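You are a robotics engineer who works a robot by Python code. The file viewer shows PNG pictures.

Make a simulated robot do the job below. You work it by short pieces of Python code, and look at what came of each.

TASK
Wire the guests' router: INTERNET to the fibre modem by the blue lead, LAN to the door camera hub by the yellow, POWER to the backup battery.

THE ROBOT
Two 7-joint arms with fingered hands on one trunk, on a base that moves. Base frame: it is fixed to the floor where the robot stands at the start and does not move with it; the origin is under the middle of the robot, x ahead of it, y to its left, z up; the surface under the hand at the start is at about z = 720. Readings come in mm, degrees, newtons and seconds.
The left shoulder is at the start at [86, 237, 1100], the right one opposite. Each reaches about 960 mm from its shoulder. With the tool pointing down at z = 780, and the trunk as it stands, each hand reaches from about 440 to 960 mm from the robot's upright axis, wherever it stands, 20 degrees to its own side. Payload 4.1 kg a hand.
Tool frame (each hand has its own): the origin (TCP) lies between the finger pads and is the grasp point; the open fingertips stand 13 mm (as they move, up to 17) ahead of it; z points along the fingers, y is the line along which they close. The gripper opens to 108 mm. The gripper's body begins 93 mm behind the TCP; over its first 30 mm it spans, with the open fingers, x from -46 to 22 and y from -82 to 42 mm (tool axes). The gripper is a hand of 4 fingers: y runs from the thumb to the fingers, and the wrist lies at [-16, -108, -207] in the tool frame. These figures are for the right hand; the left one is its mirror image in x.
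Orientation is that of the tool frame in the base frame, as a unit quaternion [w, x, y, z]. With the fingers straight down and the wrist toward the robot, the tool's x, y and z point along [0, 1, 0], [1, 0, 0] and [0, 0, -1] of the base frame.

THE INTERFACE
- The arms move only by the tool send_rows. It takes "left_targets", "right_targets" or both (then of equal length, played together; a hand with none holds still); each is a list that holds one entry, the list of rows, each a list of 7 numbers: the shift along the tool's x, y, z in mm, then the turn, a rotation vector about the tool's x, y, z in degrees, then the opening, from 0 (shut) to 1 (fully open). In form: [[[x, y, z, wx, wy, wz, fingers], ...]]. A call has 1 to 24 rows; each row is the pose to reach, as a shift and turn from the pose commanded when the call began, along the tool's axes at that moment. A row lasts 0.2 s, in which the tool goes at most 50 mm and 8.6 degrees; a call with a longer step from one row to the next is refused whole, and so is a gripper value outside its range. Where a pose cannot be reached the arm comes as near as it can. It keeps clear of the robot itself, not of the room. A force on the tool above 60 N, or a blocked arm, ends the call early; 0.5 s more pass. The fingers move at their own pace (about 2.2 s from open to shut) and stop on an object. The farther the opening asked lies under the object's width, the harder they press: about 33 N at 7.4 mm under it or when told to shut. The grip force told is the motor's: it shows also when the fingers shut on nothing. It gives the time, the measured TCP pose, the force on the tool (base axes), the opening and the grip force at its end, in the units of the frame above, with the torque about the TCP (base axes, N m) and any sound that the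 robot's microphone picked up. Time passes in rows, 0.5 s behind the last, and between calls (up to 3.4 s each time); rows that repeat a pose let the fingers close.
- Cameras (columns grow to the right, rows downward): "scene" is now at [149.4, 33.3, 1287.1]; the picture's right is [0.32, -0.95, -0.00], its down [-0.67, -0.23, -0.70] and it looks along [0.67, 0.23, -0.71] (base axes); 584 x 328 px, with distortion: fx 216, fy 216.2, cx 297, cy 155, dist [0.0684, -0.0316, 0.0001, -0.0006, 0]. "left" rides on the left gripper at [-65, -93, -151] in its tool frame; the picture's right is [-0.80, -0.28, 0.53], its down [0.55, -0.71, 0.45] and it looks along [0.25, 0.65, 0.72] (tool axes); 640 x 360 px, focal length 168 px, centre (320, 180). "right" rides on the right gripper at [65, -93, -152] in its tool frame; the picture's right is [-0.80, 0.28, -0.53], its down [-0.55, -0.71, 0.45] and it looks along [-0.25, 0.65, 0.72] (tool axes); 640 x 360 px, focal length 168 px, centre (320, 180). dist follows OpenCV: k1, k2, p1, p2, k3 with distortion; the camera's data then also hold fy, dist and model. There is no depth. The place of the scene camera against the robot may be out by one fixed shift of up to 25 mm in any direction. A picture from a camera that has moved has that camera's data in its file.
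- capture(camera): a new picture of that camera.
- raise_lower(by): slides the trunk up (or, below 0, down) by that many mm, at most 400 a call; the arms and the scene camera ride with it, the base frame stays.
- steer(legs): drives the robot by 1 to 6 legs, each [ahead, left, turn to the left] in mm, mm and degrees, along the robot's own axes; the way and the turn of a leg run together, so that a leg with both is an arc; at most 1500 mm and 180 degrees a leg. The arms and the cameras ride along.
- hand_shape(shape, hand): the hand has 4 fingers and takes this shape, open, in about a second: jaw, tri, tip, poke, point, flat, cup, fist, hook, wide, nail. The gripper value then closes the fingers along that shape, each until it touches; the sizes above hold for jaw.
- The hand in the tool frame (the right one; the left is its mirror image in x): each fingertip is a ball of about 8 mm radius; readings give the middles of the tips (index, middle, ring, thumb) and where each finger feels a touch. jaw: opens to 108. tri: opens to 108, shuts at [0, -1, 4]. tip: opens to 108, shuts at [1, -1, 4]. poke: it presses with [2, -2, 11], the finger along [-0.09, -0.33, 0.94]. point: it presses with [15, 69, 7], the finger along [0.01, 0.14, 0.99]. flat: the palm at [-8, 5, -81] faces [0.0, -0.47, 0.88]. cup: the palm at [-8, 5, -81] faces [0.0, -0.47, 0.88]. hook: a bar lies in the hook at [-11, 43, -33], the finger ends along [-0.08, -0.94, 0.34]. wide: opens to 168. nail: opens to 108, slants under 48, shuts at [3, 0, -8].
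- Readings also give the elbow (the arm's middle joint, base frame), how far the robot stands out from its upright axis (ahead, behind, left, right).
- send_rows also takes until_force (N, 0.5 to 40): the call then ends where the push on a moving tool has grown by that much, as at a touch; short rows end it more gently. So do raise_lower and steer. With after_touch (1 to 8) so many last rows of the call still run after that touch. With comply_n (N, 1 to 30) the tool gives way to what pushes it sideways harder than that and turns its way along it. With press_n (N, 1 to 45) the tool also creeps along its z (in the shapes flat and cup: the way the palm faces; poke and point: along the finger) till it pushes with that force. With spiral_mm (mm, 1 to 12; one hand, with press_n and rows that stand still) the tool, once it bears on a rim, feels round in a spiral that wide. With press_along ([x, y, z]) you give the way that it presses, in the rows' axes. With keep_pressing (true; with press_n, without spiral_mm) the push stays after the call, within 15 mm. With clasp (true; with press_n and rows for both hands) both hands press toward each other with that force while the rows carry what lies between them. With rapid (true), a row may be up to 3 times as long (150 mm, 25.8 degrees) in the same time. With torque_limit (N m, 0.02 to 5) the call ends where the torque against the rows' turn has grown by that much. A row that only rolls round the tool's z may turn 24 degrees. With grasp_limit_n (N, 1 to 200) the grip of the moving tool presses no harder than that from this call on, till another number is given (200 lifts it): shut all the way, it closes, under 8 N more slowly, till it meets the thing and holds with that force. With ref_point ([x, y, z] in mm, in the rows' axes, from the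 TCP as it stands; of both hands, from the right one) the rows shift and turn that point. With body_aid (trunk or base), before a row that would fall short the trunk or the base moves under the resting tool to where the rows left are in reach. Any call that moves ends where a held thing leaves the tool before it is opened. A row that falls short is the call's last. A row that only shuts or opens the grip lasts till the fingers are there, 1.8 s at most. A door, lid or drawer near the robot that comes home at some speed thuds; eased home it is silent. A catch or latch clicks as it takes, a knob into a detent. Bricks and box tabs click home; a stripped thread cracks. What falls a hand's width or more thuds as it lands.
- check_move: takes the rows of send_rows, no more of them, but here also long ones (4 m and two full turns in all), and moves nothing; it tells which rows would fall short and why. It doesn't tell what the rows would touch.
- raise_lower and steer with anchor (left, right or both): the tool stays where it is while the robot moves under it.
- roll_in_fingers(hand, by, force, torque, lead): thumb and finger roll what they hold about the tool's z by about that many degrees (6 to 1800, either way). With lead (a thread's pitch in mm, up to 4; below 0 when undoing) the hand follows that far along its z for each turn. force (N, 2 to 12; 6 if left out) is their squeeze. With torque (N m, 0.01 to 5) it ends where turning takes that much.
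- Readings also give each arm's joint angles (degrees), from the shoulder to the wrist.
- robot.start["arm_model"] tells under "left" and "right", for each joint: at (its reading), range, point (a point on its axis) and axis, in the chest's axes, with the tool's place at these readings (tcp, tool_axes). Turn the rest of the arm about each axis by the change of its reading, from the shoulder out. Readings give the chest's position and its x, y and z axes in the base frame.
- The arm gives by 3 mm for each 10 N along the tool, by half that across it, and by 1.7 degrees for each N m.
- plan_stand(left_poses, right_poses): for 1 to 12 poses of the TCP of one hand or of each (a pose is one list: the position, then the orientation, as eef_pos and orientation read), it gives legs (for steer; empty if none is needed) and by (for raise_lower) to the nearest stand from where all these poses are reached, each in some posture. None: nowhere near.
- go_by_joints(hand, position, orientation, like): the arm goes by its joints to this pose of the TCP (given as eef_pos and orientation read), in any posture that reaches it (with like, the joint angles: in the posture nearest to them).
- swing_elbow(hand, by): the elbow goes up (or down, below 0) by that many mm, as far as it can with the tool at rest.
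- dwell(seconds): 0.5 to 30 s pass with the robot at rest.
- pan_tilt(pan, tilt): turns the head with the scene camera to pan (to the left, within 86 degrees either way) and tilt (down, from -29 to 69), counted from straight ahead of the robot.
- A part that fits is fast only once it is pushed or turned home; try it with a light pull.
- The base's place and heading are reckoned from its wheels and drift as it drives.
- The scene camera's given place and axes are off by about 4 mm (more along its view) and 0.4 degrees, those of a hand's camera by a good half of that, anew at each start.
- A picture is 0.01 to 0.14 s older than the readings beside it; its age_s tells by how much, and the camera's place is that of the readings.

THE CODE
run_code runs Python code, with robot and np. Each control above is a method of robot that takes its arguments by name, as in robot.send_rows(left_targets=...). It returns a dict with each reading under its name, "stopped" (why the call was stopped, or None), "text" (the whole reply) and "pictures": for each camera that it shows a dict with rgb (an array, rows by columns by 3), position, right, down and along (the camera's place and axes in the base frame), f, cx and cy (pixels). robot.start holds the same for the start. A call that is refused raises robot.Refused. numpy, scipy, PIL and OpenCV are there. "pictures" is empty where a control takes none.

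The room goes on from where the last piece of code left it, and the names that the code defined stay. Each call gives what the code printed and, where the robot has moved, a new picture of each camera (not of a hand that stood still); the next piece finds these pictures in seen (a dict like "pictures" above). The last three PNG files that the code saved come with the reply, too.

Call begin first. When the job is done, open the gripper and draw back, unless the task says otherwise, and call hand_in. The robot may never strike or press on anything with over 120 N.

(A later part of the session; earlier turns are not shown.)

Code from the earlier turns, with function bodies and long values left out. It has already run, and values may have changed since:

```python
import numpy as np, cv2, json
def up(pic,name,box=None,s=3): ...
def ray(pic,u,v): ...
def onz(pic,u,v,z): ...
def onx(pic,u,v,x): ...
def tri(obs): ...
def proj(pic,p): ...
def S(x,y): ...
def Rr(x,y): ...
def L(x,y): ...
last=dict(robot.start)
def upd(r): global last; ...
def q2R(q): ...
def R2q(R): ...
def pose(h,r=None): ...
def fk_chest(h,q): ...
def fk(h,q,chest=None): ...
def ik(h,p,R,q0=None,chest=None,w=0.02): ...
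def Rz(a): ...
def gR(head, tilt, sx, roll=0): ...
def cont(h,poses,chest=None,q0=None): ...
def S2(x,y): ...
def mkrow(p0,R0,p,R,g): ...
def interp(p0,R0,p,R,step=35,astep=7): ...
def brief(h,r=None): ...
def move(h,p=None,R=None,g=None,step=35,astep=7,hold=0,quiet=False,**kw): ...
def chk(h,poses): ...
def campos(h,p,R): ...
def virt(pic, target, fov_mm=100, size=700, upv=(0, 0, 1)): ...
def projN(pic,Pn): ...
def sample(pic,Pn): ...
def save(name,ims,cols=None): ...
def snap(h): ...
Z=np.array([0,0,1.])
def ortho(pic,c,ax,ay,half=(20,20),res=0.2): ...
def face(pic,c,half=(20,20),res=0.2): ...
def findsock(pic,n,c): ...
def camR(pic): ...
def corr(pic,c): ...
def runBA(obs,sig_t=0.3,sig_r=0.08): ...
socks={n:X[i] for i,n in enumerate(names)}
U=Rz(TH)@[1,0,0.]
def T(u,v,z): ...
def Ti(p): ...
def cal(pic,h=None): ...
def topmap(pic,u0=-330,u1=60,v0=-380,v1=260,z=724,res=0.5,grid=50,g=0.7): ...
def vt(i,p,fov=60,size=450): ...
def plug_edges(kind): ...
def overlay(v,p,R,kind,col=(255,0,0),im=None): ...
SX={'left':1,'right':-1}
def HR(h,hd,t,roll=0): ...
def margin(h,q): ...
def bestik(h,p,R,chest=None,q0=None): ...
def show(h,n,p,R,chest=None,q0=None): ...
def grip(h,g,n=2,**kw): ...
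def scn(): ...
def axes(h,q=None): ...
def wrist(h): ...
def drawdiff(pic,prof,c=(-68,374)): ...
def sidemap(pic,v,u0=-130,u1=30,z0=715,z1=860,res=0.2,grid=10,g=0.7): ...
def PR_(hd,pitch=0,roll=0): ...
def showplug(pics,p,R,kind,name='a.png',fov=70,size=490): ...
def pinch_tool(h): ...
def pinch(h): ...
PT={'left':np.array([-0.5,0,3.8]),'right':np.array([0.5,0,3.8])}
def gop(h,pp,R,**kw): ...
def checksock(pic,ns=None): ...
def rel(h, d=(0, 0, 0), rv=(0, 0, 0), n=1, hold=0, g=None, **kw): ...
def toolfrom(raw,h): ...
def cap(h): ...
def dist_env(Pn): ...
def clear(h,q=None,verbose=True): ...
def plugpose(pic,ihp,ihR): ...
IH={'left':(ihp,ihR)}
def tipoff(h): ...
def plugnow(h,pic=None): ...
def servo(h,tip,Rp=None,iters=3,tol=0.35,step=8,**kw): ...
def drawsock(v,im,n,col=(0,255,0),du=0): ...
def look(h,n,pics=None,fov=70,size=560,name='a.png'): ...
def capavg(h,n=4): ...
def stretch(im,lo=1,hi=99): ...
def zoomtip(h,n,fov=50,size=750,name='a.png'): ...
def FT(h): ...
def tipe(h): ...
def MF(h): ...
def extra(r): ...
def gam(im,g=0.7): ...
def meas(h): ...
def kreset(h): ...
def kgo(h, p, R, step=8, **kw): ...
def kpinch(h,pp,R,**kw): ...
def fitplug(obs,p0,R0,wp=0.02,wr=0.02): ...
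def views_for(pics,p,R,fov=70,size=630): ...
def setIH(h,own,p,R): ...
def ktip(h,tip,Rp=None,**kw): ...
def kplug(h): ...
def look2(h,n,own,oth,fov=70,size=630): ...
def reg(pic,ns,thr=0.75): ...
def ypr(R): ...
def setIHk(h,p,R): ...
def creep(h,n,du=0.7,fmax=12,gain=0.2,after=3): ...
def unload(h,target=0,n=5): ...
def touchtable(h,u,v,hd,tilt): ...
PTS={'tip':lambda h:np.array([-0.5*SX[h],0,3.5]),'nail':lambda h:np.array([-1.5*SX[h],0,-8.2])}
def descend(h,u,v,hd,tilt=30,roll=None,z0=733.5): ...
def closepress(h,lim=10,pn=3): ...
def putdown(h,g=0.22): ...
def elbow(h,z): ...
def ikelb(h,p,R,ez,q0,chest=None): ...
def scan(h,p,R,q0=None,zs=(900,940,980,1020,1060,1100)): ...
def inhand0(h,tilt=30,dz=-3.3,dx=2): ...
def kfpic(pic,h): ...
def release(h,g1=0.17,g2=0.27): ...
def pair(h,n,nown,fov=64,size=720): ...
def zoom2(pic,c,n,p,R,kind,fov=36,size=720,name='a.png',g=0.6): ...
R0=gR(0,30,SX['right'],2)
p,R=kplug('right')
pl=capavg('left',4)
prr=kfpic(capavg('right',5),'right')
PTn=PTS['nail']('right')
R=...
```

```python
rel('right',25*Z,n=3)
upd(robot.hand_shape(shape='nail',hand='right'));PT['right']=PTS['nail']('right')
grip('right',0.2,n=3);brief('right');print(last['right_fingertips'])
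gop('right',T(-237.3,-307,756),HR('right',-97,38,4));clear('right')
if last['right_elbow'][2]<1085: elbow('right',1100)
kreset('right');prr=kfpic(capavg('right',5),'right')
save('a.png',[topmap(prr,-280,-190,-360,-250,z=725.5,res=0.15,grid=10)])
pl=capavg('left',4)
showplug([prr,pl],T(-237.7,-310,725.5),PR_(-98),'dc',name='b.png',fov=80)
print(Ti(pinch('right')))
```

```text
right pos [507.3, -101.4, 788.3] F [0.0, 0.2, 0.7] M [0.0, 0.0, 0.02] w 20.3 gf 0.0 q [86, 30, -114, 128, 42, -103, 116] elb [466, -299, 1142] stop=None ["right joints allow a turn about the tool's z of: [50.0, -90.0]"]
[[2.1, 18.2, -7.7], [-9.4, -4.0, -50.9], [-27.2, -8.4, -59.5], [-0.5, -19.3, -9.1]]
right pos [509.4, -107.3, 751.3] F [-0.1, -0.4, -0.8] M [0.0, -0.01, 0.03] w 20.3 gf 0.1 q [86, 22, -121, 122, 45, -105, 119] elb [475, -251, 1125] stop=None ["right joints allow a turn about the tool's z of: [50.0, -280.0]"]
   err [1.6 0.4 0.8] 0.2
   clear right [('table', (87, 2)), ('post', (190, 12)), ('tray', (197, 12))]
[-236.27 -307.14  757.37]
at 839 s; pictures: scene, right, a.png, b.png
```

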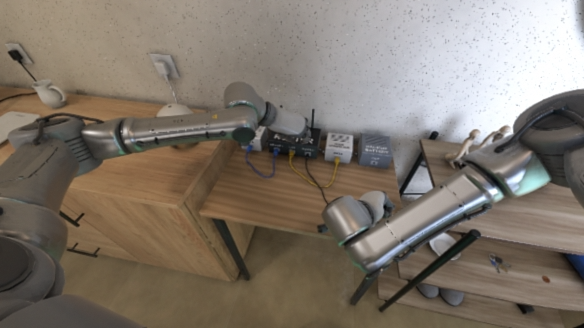

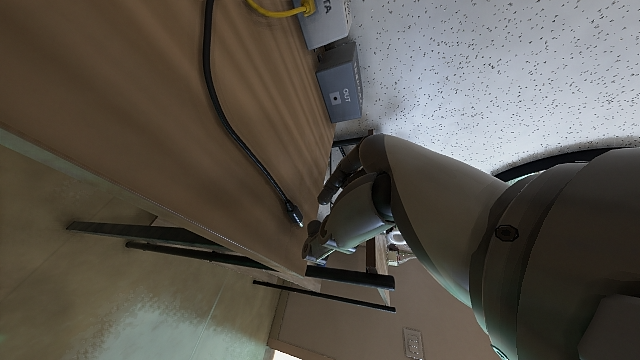

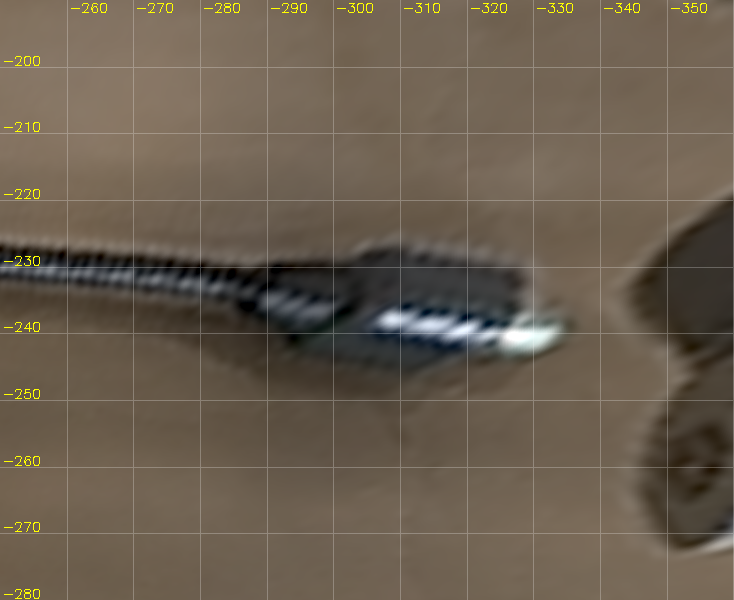

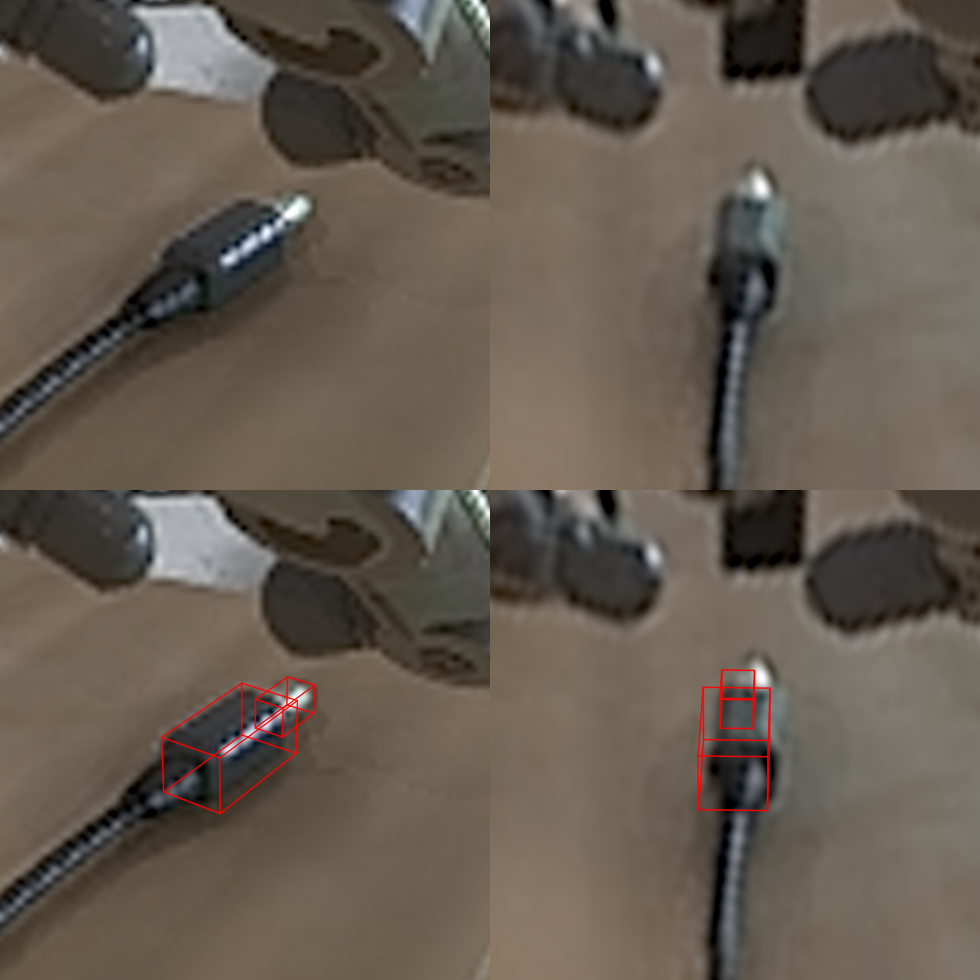

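```python
descend('right',-237.3,-307.8,-98,38,roll=4,z0=733.5)
for i in range(3):
    rel('right',0*Z,n=1,hold=3);F=MF('right');print(F)
    if F[2]>0.8: break
    rel('right',-3*Z,n=8,hold=1,until_force=2.3)
brief('right');clear('right')
p,R=meas('right');print('pinch',Ti(p+R@PT['right']))
prr=capavg('right',4);pl=capavg('left',4)
showplug([prr,pl],T(-237.7,-310.5,725.5),PR_(-98),'dc',name='b.png',fov=80)
```

```text
meas-target [-0.91 -0.63  0.32] ang 0.11
   meas-target [ 0.16 -0.3   0.76] ang 0.14
   meas-target [-0.48  1.14 -0.69] ang 0.1
right pos [507.2, -108.3, 725.0] F [0.1, -0.4, 0.6] M [0.03, 0.0, 0.01] w 20.3 gf 0.0 q [84, 21, -123, 118, 44, -104, 120] elb [473, -248, 1104] stop=stopped in row 9 (right hand): the force on the tool changed by as much as was asked; the commanded pose now lies on the row's line, as far along as the tool got ["right joints allow a turn about the tool's z of: [50.0, -90.0]", "stopped in row 9 (right hand): the force on the tool changed by as much as was asked; the commanded pose now lies on the row's line, as far along as the tool got"]
pinch [-237.4  -307.64  730.13]
[-0.07  0.22 -0.05]
[-0.22 -0.07 -0.13]
[-0.11  0.    0.13]
right pos [506.6, -108.9, 724.9] F [-1.1, -0.3, 0.0] M [-0.02, -0.02, 0.01] w 20.9 gf 0.1 q [84, 21, -122, 118, 44, -104, 120] elb [470, -251, 1104] stop=stopped in row 5 (right hand): the force on the tool changed by as much as was asked; the commanded pose now lies on the row's line, as far along as the tool got ['right_touch: [-, -, -, [5.5, -15.0, 0.2]]', "right joints allow a turn about the tool's z of: [50.0, -90.0]", "stopped in row 5 (right hand): the force on the tool changed by as much as was asked; the commanded pose now lies on the row's line, as far along as the tool got"]
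   clear right [('table', (62, 2)), ('post', (172, 12)), ('tray', (182, 12))]
pinch [-237.61 -307.89  730.04]
at 850 s; pictures: scene, right, b.png
```

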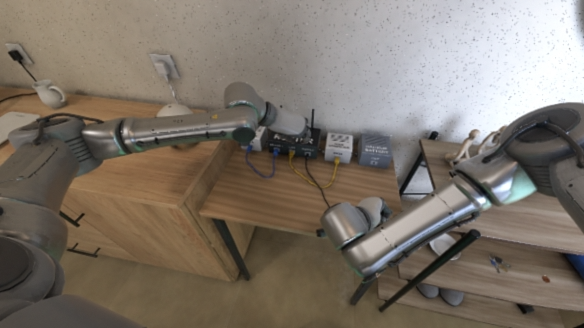

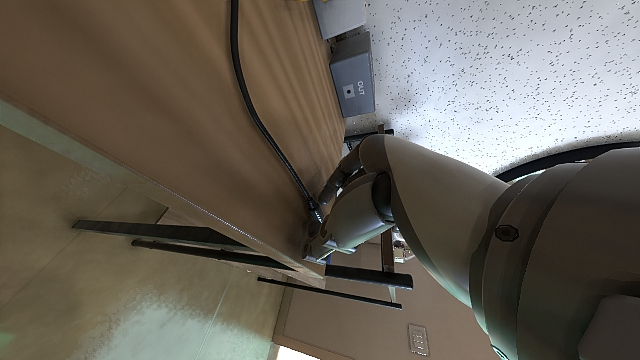

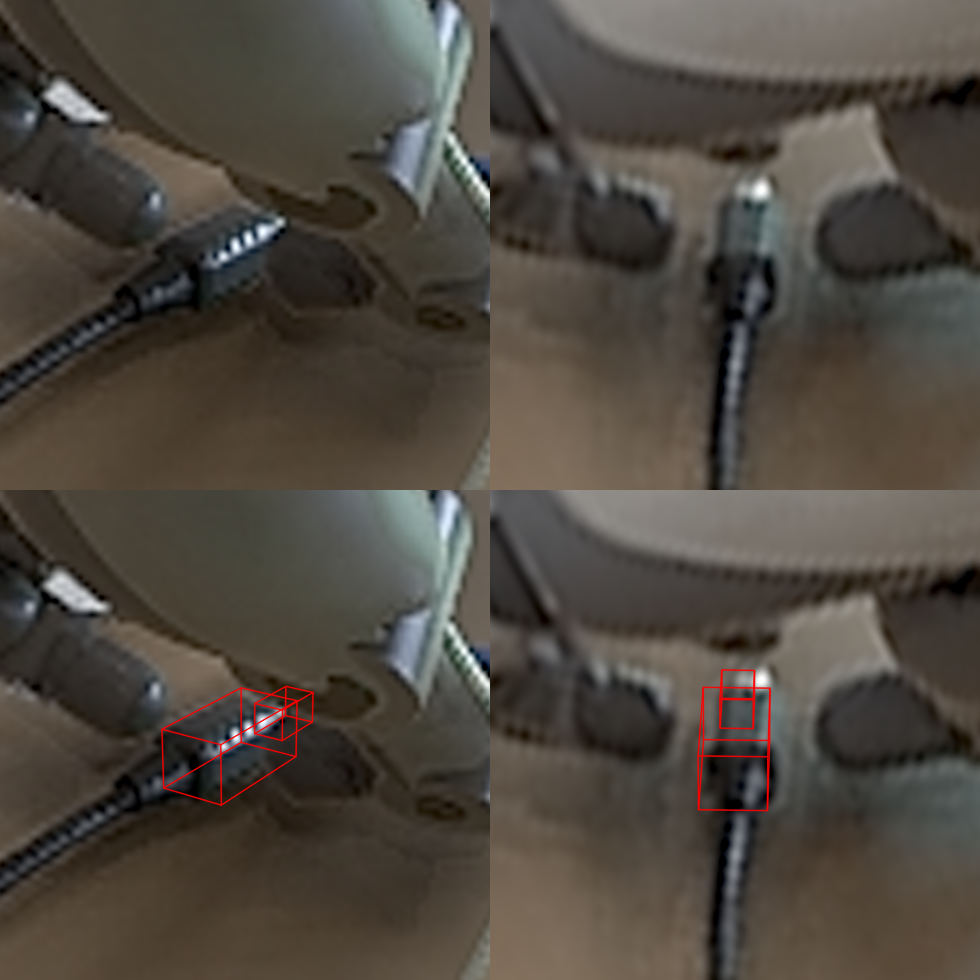

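```python
closepress('right',10,3)
rel('right',14*Z,n=3,hold=3,grasp_limit_n=28);brief('right');print(last['right_fingertips'])
R0=gR(0,38,SX['right'],4);IH['right']=(PT['right']+R0.T@np.array([2.5,0,-4]),R0.T);kreset('right')
p,R=kplug('right');print(Ti(p))
prr=kfpic(capavg('right',4),'right');pl=capavg('left',4)
showplug([prr,pl],p,R,'dc',name='b.png',fov=80)
```

```text
right pos [506.8, -109.1, 724.4] F [0.0, 0.1, 2.3] M [0.01, -0.01, -0.01] w 8.6 gf 9.7 q [84, 21, -123, 118, 44, -104, 120] elb [471, -248, 1104] stop=None ['right_touch: [[4.0, 6.1, -5.6], -, -, [1.4, -7.5, -6.6]]', "right joints allow a turn about the tool's z of: [50.0, -90.0]"]
[[2.5, 9.6, -7.4], [-8.5, -2.3, -63.0], [-27.3, -4.7, -71.1], [0.7, -13.4, -8.4]] [-240.17 -308.08  729.48]
right pos [506.4, -107.4, 737.5] F [0.5, 0.5, -0.2] M [0.01, -0.02, 0.03] w 7.2 gf 12.7 q [84, 22, -122, 120, 44, -105, 120] elb [474, -251, 1112] stop=None ['right_touch: [[3.5, 5.6, -8.1], -, -, [0.9, -5.8, -8.3]]', "right joints allow a turn about the tool's z of: [50.0, -100.0]"]
[[2.5, 9.6, -7.4], [-8.6, -2.2, -64.4], [-27.3, -4.7, -71.1], [1.8, -12.1, -8.2]]
[-238.1  -309.33  738.78]
at 854 s; pictures: scene, right, b.png
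```

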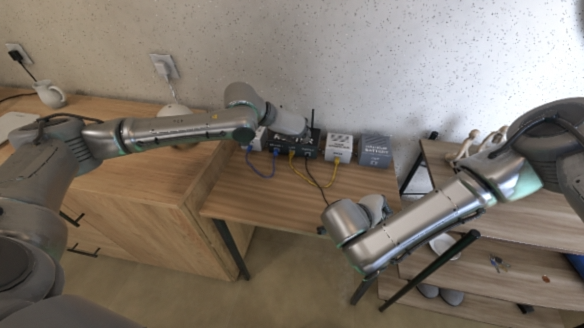

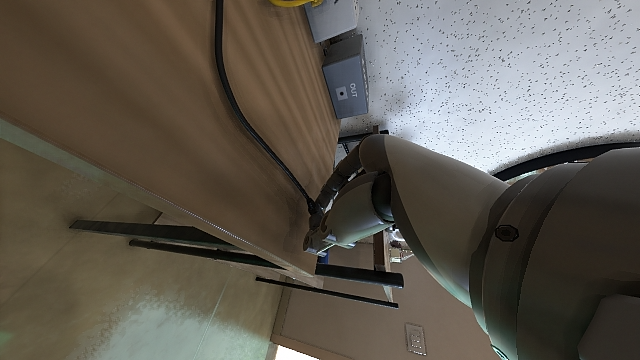

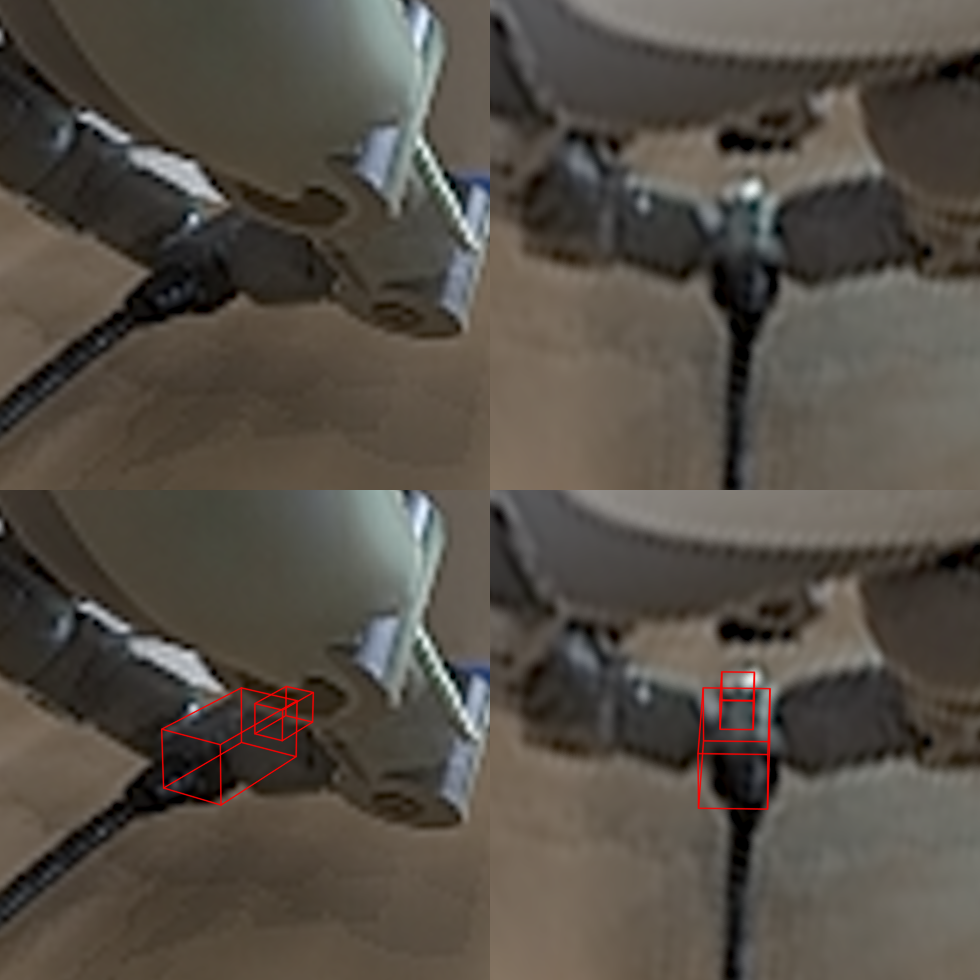

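```python
rel('right',0*Z,n=1,hold=6,grasp_limit_n=36);brief('right');print(last['right_fingertips'])
prr2=kfpic(capavg('right',4),'right');pl2=capavg('left',4)
v=[virt(x,p+R@[2,0,0],55,490) for x in (prr,pl,prr2,pl2)]
save('b.png',[gam(stretch(x['rgb'],0.2,99.5),0.7) for x in v],2)
```

```text
right pos [506.4, -107.4, 737.5] F [-0.8, 0.8, 0.4] M [0.0, -0.04, 0.0] w 7.7 gf 14.5 q [84, 22, -122, 120, 44, -105, 120] elb [474, -251, 1112] stop=None ['right_touch: [[3.8, 6.4, -7.8], -, -, [0.7, -6.6, -7.2]]', "right joints allow a turn about the tool's z of: [50.0, -100.0]"]
[[2.5, 9.6, -7.4], [-9.1, -2.3, -63.9], [-27.3, -4.7, -71.1], [1.8, -12.1, -8.2]]
at 856 s; pictures: scene, b.png
```

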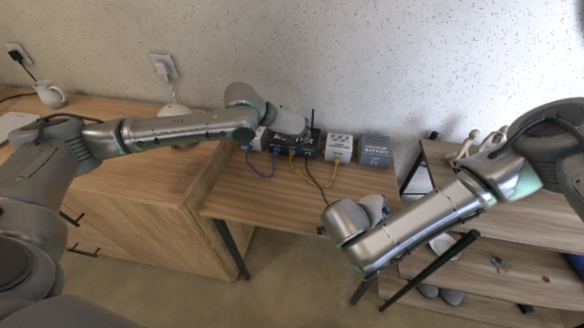

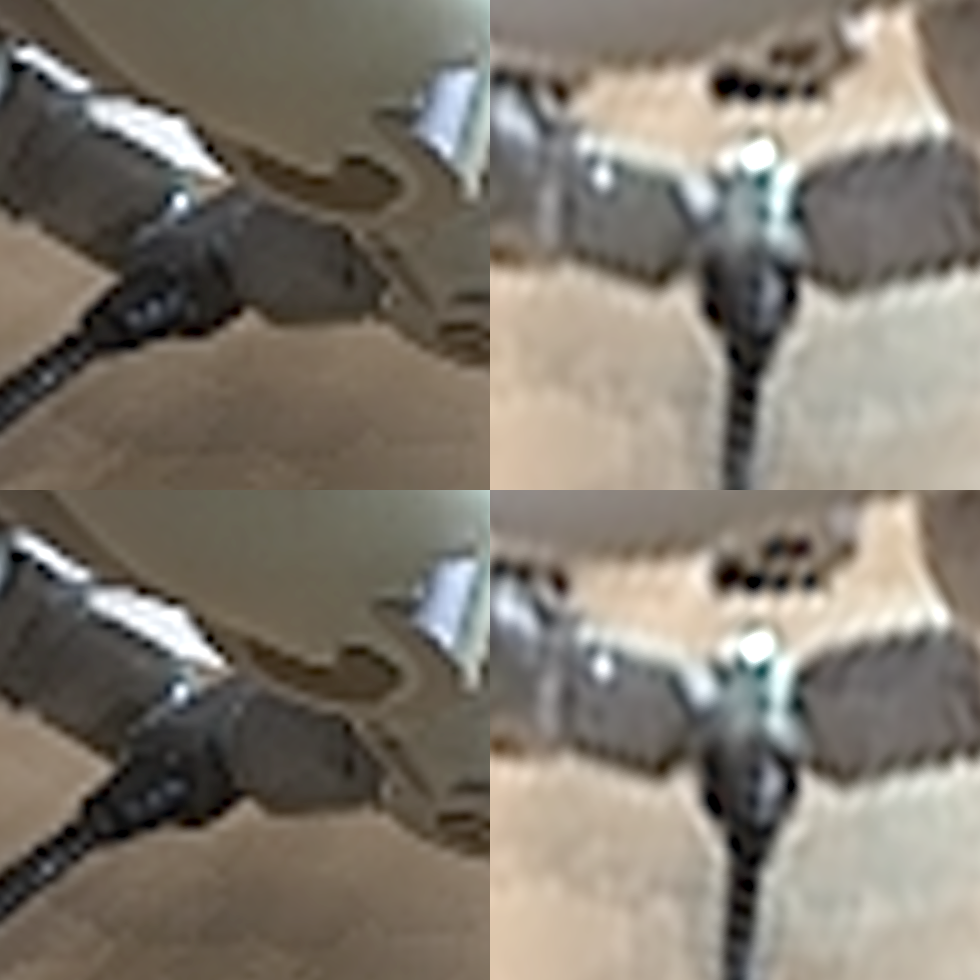

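```python
def toolfor(h,pc,hd,pitch=0):
    Rp=PR_(hd,pitch);Rt=Rp@IH[h][1].T;return np.array(pc)-Rt@IH[h][0],Rt
path=[(-222,-308,758,-85),(-195,-308,768,-62),(-160,-306,772,-40),(-120,-303,772,-20),(-85,-300,768,-5),(-55,-300,760,0),(-35,-300,743.5,0),(-11,-300,743.5,0)]
q=last['right_joint angles']
for (u,v,z,hd),ez in zip(path,(1100,1080,1060,1040,1020,1000,990,990)):
    pt,Rt=toolfor('right',T(u,v,z),hd)
    q,e=ikelb('right',pt,Rt,ez,np.array(q,float));print((u,v,z,hd),q.round(0),round(e,1),end='');clear('right',q)
```

```text
(-222, -308, 758, -85) [  81.   28. -119.  123.   29. -104.  105.] 0.0   clear right [('table', (94, 2)), ('post', (159, 12)), ('tray', (175, 12))]
(-195, -308, 768, -62) [  74.   39. -115.  124.    5.  -89.   80.] 0.0   clear right [('table', (110, 2)), ('post', (125, 9)), ('shelf', (155, 8))]
(-160, -306, 772, -40) [  65.   48. -104.  120.   -7.  -62.   58.] 0.0   clear right [('post', (97, 7)), ('table', (107, 2)), ('shelf', (123, 6))]
(-120, -303, 772, -20) [ 58.  52. -92. 111.  -2. -34.  34.] 0.0   clear right [('post', (59, 6)), ('shelf', (78, 1)), ('tray', (97, 4))]
(-85, -300, 768, -5) [ 54.  50. -81. 105.  29. -21.  -7.] 0.0   clear right [('shelf', (56, 2)), ('tray', (56, 0)), ('post', (59, 7))]
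(-55, -300, 760, 0) [ 52.  46. -72. 100.  57. -23. -40.] 0.0   clear right [('shelf', (41, 2)), ('tray', (41, 0)), ('post', (72, 2))]
(-35, -300, 743.5, 0) [ 52.  43. -71.  94.  63. -23. -48.] 0.0   clear right [('tray', (27, 0)), ('shelf', (33, 2)), ('post', (68, 8))]
(-11, -300, 743.5, 0) [ 53.  41. -69.  89.  71. -25. -55.] 0.0   clear right [('tray', (27, 0)), ('shelf', (33, 2)), ('fig', (58, 0))]
at 856 s; pictures: none, as the robot has not moved
```

```python
def carry(h,u,v,z,hd,**kw):
    pt,Rt=toolfor(h,T(u,v,z),hd);r=move(h,pt,Rt,step=14,astep=4,**kw);clear(h);return r
carry('right',-222,-303,756,-85)
carry('right',-195,-298,765,-62)
carry('right',-160,-288,770,-40)
```

```text
right pos [524.8, -100.0, 753.4] F [-0.3, -0.8, -0.9] M [-0.01, 0.02, -0.01] w 7.8 gf 15.4 q [88, 23, -126, 123, 33, -98, 113] elb [473, -259, 1143] stop=None ['right_touch: [[2.8, 6.6, -7.9], -, -, [1.0, -6.0, -7.0]]', "right joints allow a turn about the tool's z of: [60.0, -90.0]"]
   err [ 1.6 -0.9 -1.1] 0.6
   clear right [('table', (95, 2)), ('post', (185, 9)), ('tray', (202, 12))]
right pos [548.3, -89.4, 763.5] F [0.0, 0.3, -0.9] M [0.0, -0.04, -0.01] w 7.7 gf 14.5 q [89, 30, -132, 124, 11, -86, 100] elb [470, -300, 1162] stop=None ['right_touch: [[3.2, 6.3, -8.4], -, -, [0.9, -5.6, -6.9]]', "right joints allow a turn about the tool's z of: [70.0, -80.0]"]
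   err [-2.3  0.6  0. ] 0.3
   clear right [('table', (110, 2)), ('post', (157, 8)), ('shelf', (177, 7))]
right pos [587.7, -75.3, 770.3] F [-0.4, -0.1, -0.1] M [-0.01, 0.0, 0.01] w 8.1 gf 14.8 q [85, 40, -128, 118, -8, -64, 82] elb [453, -372, 1154] stop=None ['right_touch: [[0.7, 6.0, -5.5], -, -, [-0.2, -5.8, -6.1]]', "right joints allow a turn about the tool's z of: [130.0, -60.0]"]
   err [ 2.8 -0.9  1.8] 0.2
   clear right [('table', (109, 2)), ('post', (110, 6)), ('shelf', (126, 1))]
at 861 s; pictures: scene, right
```

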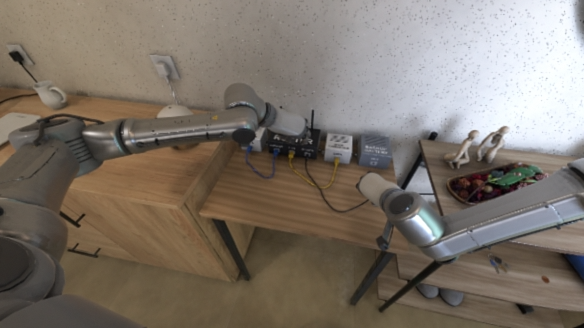

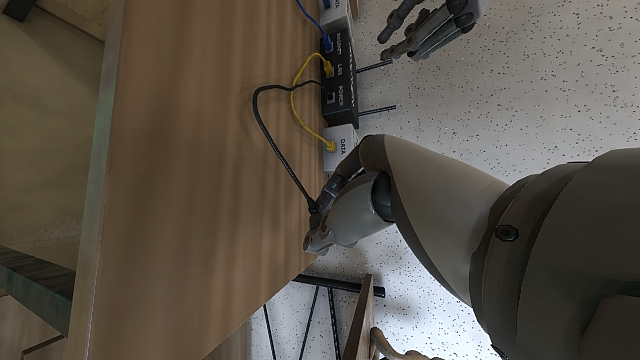

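```python
elbow('right',1060);elbow('right',1010)
carry('right',-120,-285,770,-20)
if abs(last['right_elbow'][2]-995)>20: elbow('right',995)
carry('right',-88,-292,765,-6)
if abs(last['right_elbow'][2]-990)>20: elbow('right',990)
```

```text
elbow [ 410. -424. 1066.] [  66.   45. -106.  119.   -7.  -64.   60.] []
   clear right [('post', (101, 8)), ('table', (109, 2)), ('shelf', (129, 7))]
   elbow [ 378. -441. 1013.] [ 56.  45. -94. 119.  -6. -65.  48.] []
   clear right [('post', (99, 8)), ('table', (109, 2)), ('shelf', (129, 7))]
right pos [623.8, -66.3, 768.6] F [0.5, 0.7, -0.1] M [0.0, 0.02, -0.02] w 8.2 gf 14.4 q [60, 50, -95, 111, -5, -37, 38] elb [383, -461, 1047] stop=None ['right_touch: [[1.9, 6.7, -8.7], -, -, [-0.1, -6.3, -6.4]]', "right joints allow a turn about the tool's z of: [150.0, -60.0]"]
   err [-0.8 -1.2  0.1] 0.2
   clear right [('post', (66, 7)), ('shelf', (87, 1)), ('table', (101, 2))]
   elbow [ 350. -464.  998.] [ 50.  48. -82. 112.   4. -40.  22.] []
   clear right [('post', (73, 7)), ('shelf', (97, 6)), ('table', (101, 2))]
right pos [657.7, -66.6, 763.1] F [0.2, -1.2, 0.0] M [0.0, 0.0, 0.03] w 8.1 gf 15.0 q [58, 50, -89, 103, 12, -17, 12] elb [374, -461, 1039] stop=None ['right_touch: [[2.0, 6.9, -7.7], -, -, [0.0, -6.2, -7.4]]', "right joints allow a turn about the tool's z of: [100.0, -270.0]"]
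   err [ 0.5  0.4 -0.4] 0.2
   clear right [('post', (46, 6)), ('shelf', (61, 1)), ('tray', (62, 0))]
   elbow [ 351. -464.  997.] [ 49.  48. -76. 106.  29. -25. -11.] []
   clear right [('post', (59, 7)), ('tray', (61, 0)), ('shelf', (63, 2))]
at 868 s; pictures: scene, right
```

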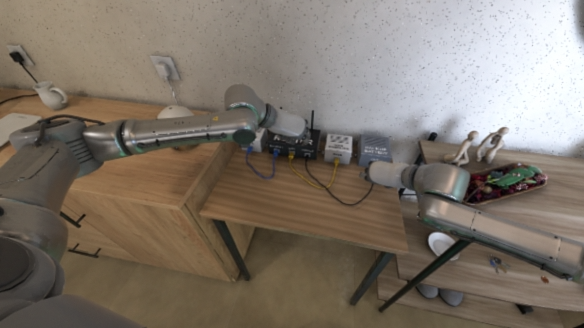

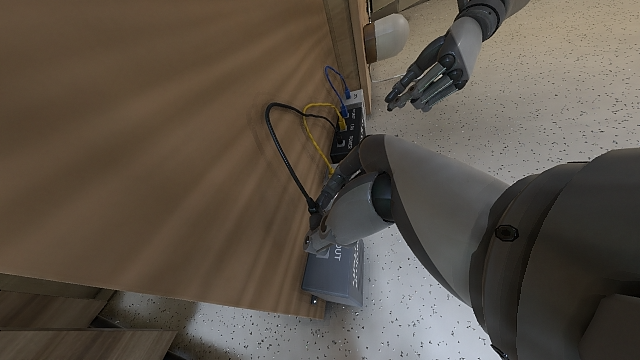

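```python
move('left',T(-35,-110,875),HR('left',-4,50,0));clear('left')
if last['left_elbow'][2]<980: elbow('left',1000)
move('left',T(-5,-180,860),HR('left',-5,60,0));clear('left')
move('left',T(25,-200,845),HR('left',-6,60,0),step=15,until_force=4);clear('left')
kreset('right')
pl=reg(capavg('left',5),['bat']);p,R=kplug('right')
showplug([kfpic(capavg('right',4),'right'),pl],p,R,'dc',name='b.png',fov=80)
```

```text
left pos [684.9, 119.1, 876.0] F [-0.1, 0.0, 0.4] M [-0.03, -0.02, -0.02] w 13.5 gf 0.1 q [40, 49, -53, 117, 30, -44, -25] elb [318, 485, 974] stop=None ['right_touch: [[2.3, 6.9, -7.0], -, -, [1.3, -5.8, -7.3]]', "left joints allow a turn about the tool's z of: [240.0, -70.0]"]
   err [ 2.2 -0.7  1. ] 0.3
   clear left [('cab', (110, 3)), ('table', (183, 2)), ('diff', (184, 12))]
   elbow [ 326.  493. 1000.] [ 44.  52. -58. 116.  27. -40. -20.] []
   clear left [('cab', (129, 11)), ('diff', (180, 12)), ('table', (183, 2))]
left pos [719.1, 55.0, 858.9] F [-0.3, -0.7, -0.6] M [0.0, -0.02, -0.01] w 13.5 gf 0.0 q [41, 39, -58, 106, 11, -37, -22] elb [337, 428, 938] stop=None ['right_touch: [[1.7, 6.2, -6.6], -, -, [1.1, -6.0, -8.7]]', "left joints allow a turn about the tool's z of: [240.0, -60.0]"]
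   err [-2.3  0.8 -1.1] 0.2
   clear left [('cab', (75, 3)), ('table', (139, 11)), ('dev', (168, 2))]
left pos [753.6, 37.1, 844.8] F [-0.7, 1.3, 0.2] M [0.0, 0.01, 0.0] w 13.5 gf 0.1 q [45, 35, -59, 98, 14, -32, -24] elb [358, 405, 940] stop=None ['right_touch: [[1.5, 5.7, -8.3], -, -, [1.3, -5.9, -6.5]]', "left joints allow a turn about the tool's z of: [180.0, -50.0]"]
   err [-0.2 -1.1 -0.2] 0.3
   clear left [('cab', (82, 3)), ('table', (125, 2)), ('dev', (132, 2))]
   reg bat 0.96 -2.6 -2.8
   shift [1.44 0.13 1.31]
at 874 s; pictures: scene, left, b.png
```

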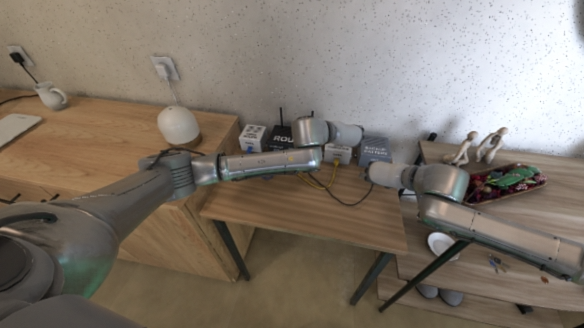

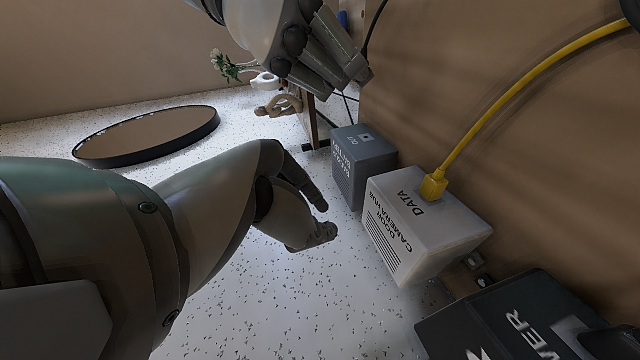

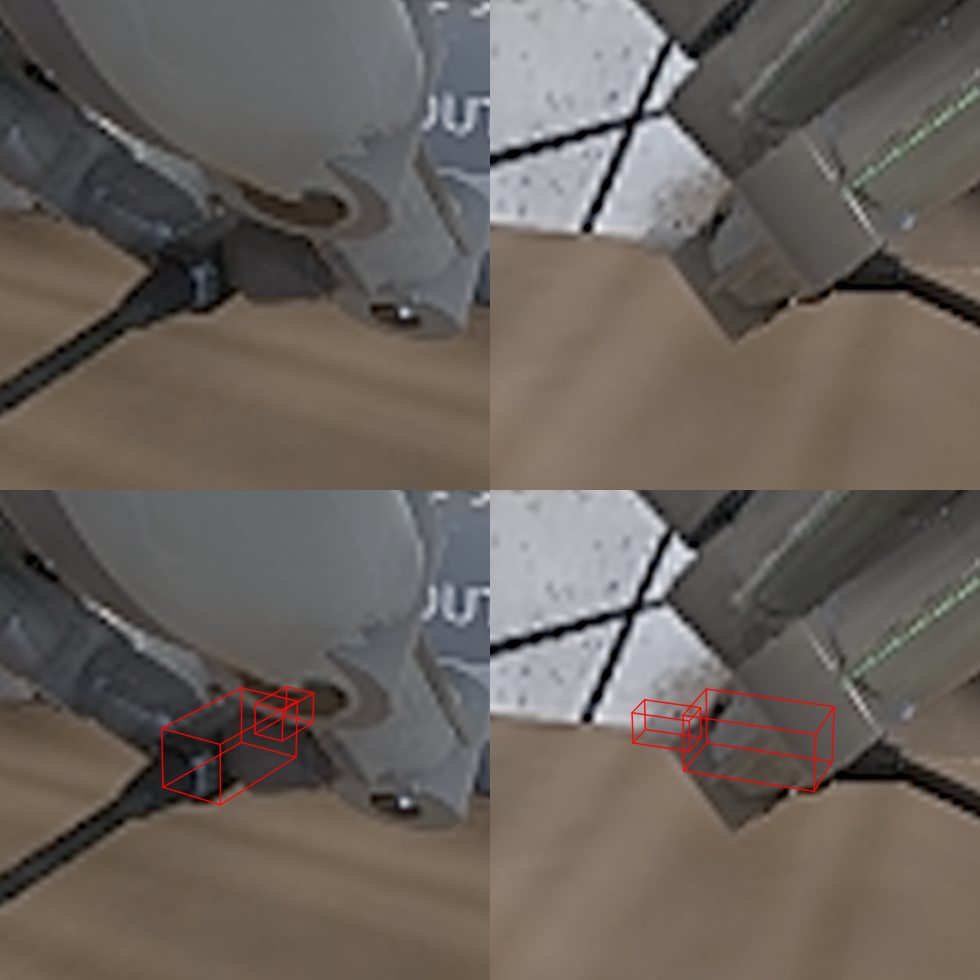

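```python
carry('right',-58,-299,755,0)
if abs(last['right_elbow'][2]-985)>15: elbow('right',985)
carry('right',-40,-300,744.5,0,until_force=3)
if abs(last['right_elbow'][2]-985)>15: elbow('right',985)
kreset('right')
own,oth,vo,vt,p,R=pair('right',['bat'],[],fov=70)
print(Ti(p),Ti(p+R@tipoff('right')))
v=virt(oth,T(30,-112,722),110,600);save('c.png',[gam(v['rgb'],0.6)])
```

```text
right pos [688.3, -67.0, 754.2] F [0.1, 0.4, -0.3] M [0.02, 0.0, -0.01] w 7.7 gf 14.7 q [59, 48, -87, 98, 42, -13, -20] elb [384, -452, 1043] stop=None ['right_touch: [[2.4, 6.1, -6.6], -, -, [-0.6, -5.6, -7.2]]', "right joints allow a turn about the tool's z of: [80.0, -40.0]"]
   err [0.5 2.7 0.7] 0.3
   clear right [('tray', (40, 0)), ('shelf', (42, 2)), ('post', (60, 6))]
   elbow [ 357. -449.  986.] [ 48.  45. -68. 100.  56. -26. -42.] []
   clear right [('tray', (41, 0)), ('shelf', (42, 2)), ('post', (72, 7))]
right pos [703.4, -70.1, 742.9] F [-0.3, 0.6, -0.2] M [0.02, 0.01, -0.03] w 7.6 gf 14.7 q [50, 44, -70, 96, 60, -23, -45] elb [364, -438, 990] stop=None ['right_touch: [[2.2, 6.6, -7.6], -, -, [0.7, -6.1, -5.9]]', "right joints allow a turn about the tool's z of: [70.0, -240.0]"]
   err [-2.4 -1.7 -0.1] 0.3
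   clear right [('tray', (28, 0)), ('shelf', (33, 2)), ('post', (66, 7))]
   reg bat 0.96 -2.8 -2.8
   shift [1.51 0.21 1.24]
[ -41.72 -300.37  744.11] [ -20.72 -300.43  744.11]
at 879 s; pictures: scene, right, a.png, b.png, c.png
```

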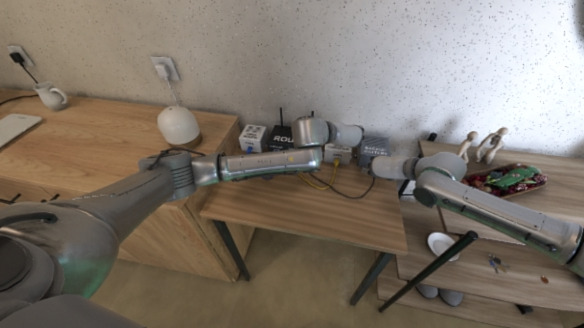

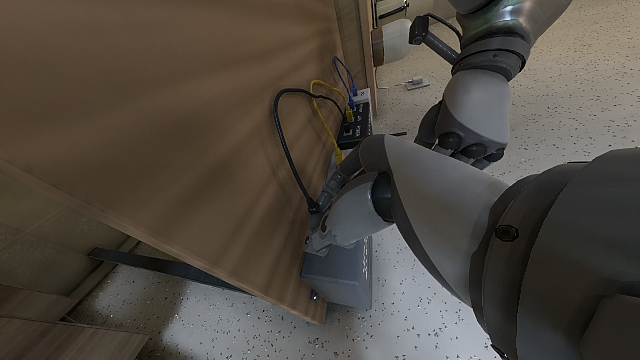

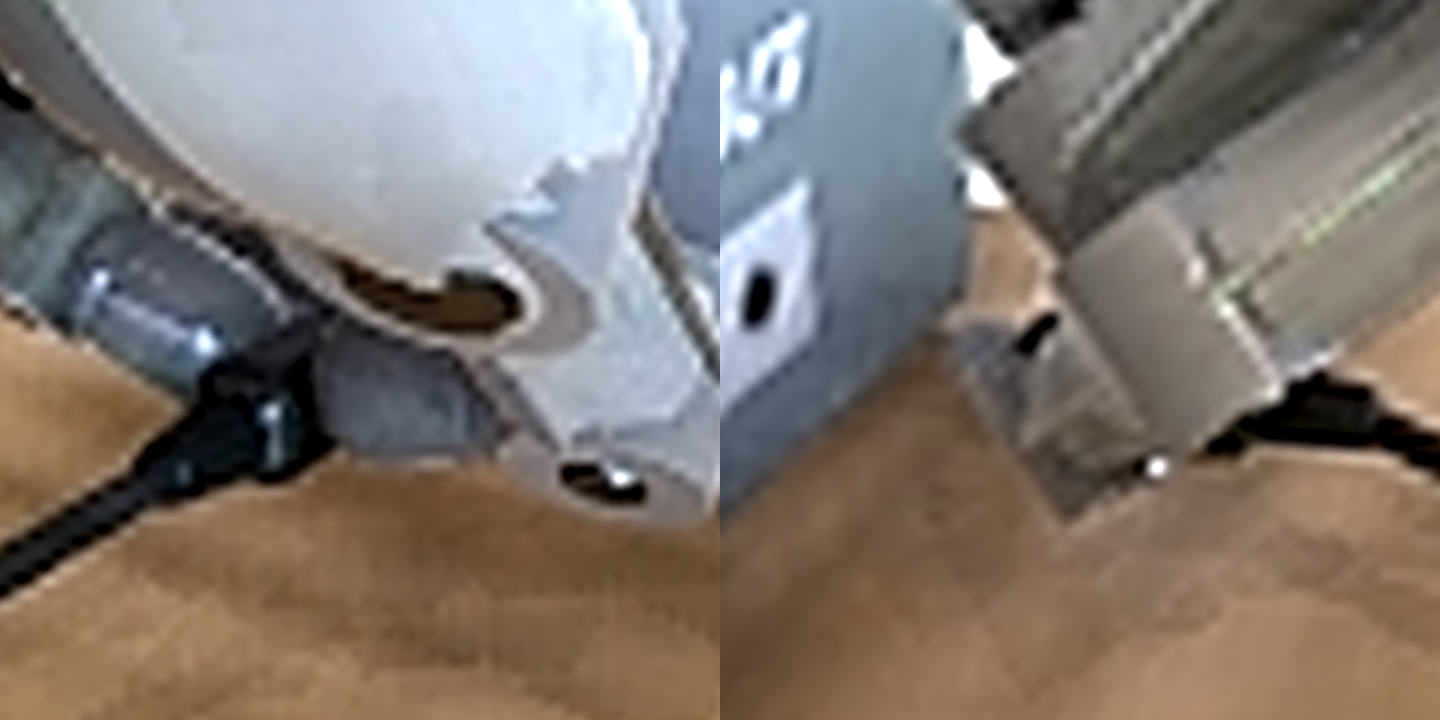

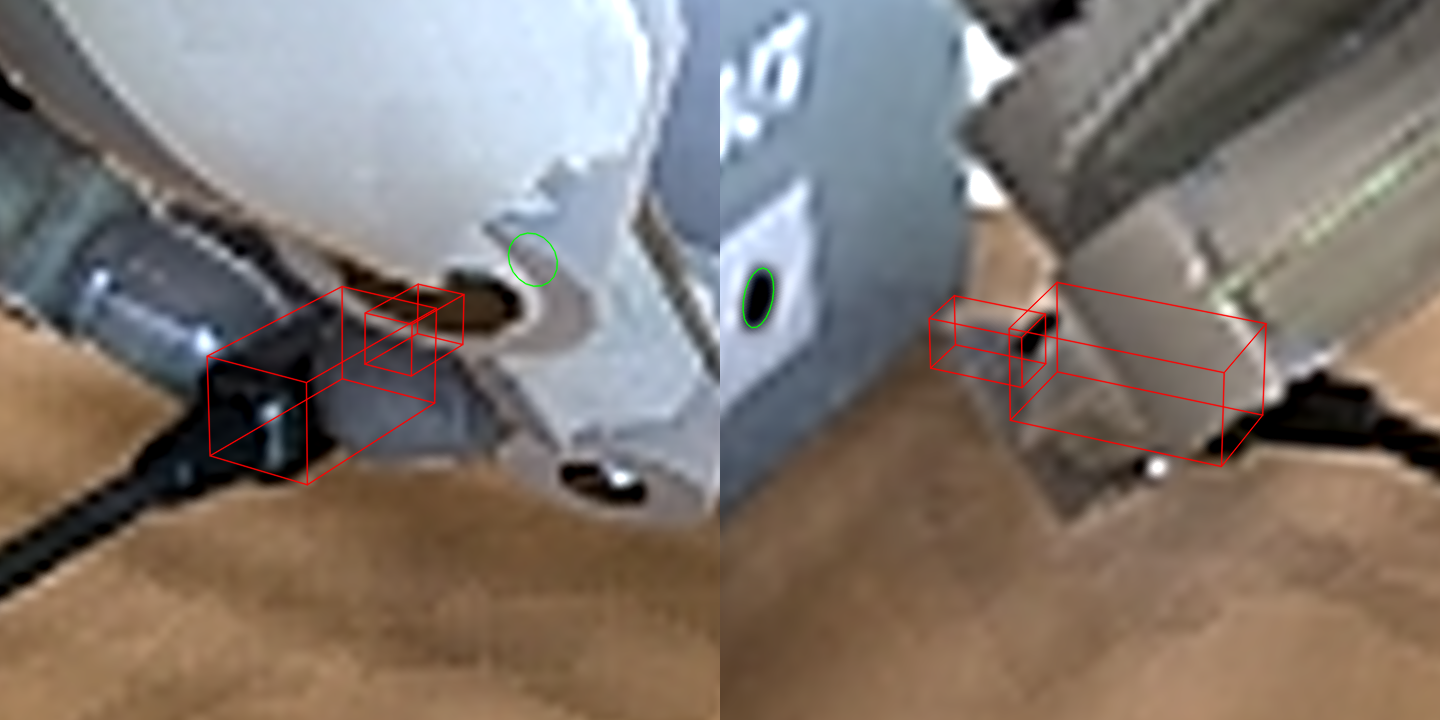

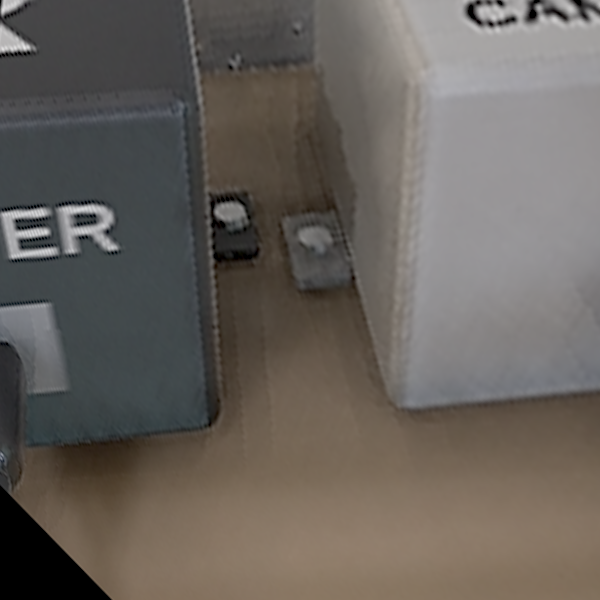

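```python
print('cam',Ti(oth['position']))
def handpts(h,p,R):
    s=1 if h=='right' else -1
    P=[]
    for z in np.arange(-140,13,15):
        for x in (-51,-13,25):
            for y in np.linspace(-70 if z<-20 else -30,69 if z<-20 else 45,5): P.append([s*x if z<-30 else s*x*0.4,y,z])
    for z in np.arange(-207,-140,20):
        f=(z+140)/-67
        for a in np.arange(0,360,45): P.append([-16*s*f+45*np.cos(np.radians(a)),-108*f-20*(1-f)+45*np.sin(np.radians(a)),z])
    P.append([65*s,-93,-152])
    return p+np.array(P,float)@R.T
from scipy.spatial.distance import cdist
ptf,Rtf=toolfor('right',T(-11,-300,743.5),0)
HRp=np.r_[handpts('right',*pose('right')),handpts('right',ptf,Rtf)]
pp,RR=pose('left');print('now',cdist(handpts('left',pp,RR),HRp).min())
for (u,v,z,hd,t,ro) in [(45,-215,850,-25,60,0),(55,-235,860,-35,60,0),(60,-260,870,-45,65,0),(60,-240,880,-30,70,0),(60,-200,850,-20,55,0),(55,-280,900,-40,75,0),(50,-230,830,-35,45,0)]:
    R=HR('left',hd,t,ro);p=T(u,v,z);c=p+R@np.array([-65,-93,-151.])
    H=handpts('left',p,R);de=dist_env(H)
    q,e=ikelb('left',p,R,990,np.array(last['left_joint angles'],float))
    print((u,v,z,hd,t),'cam',Ti(c).round(),'d',np.linalg.norm(c-socks['bat']).round(),'hh',cdist(H,HRp).min().round(),{k:de[k].min().round() for k in('dev','wall','ant')},q.round(),round(e,1))
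v=virt(oth,p0:=kplug('right')[0]+12*U,36,720);save('a.png',[gam(stretch(v['rgb'],0.5,99),0.9)])
```

```text
cam [-129.02  -90.03  865.45]
now 8.112223876740304
(45, -215, 850, -25, 60) cam [-64. -62. 869.] d 277.0 hh 7.0 {'dev': np.float64(50.0), 'wall': np.float64(30.0), 'ant': np.float64(80.0)} [ 52.  39. -59.  92.  67. -23. -75.] 0.0
(55, -235, 860, -35, 60) cam [-25. -65. 879.] d 272.0 hh 9.0 {'dev': np.float64(60.0), 'wall': np.float64(14.0), 'ant': np.float64(84.0)} [  54.   34.  -49.   82.   94.  -36. -107.] 0.0
(60, -260, 870, -45, 65) cam [ 10. -78. 875.] d 258.0 hh 4.0 {'dev': np.float64(71.0), 'wall': np.float64(3.0), 'ant': np.float64(77.0)} [  56.   28.  -42.   71.  108.  -47. -130.] 0.0
(60, -240, 880, -30, 70) cam [-36. -77. 871.] d 259.0 hh 11.0 {'dev': np.float64(81.0), 'wall': np.float64(16.0), 'ant': np.float64(92.0)} [ 53.  36. -55.  88.  84. -19. -99.] 0.0
(60, -200, 850, -20, 55) cam [-59. -58. 883.] d 286.0 hh 6.0 {'dev': np.float64(50.0), 'wall': np.float64(16.0), 'ant': np.float64(63.0)} [ 52.  38. -56.  90.  64. -28. -67.] 0.0
(55, -280, 900, -40, 75) cam [ -10. -104.  876.] d 237.0 hh 11.0 {'dev': np.float64(91.0), 'wall': np.float64(19.0), 'ant': np.float64(102.0)} [ 57.  31. -64.  62. -25.  30.   5.] 0.0
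(50, -230, 830, -35, 45) cam [-22. -66. 891.] d 277.0 hh 9.0 {'dev': np.float64(30.0), 'wall': np.float64(6.0), 'ant': np.float64(83.0)} [ 56.  29. -45.  75.  90. -52. -98.] 0.0
at 879 s; pictures: a.png
```

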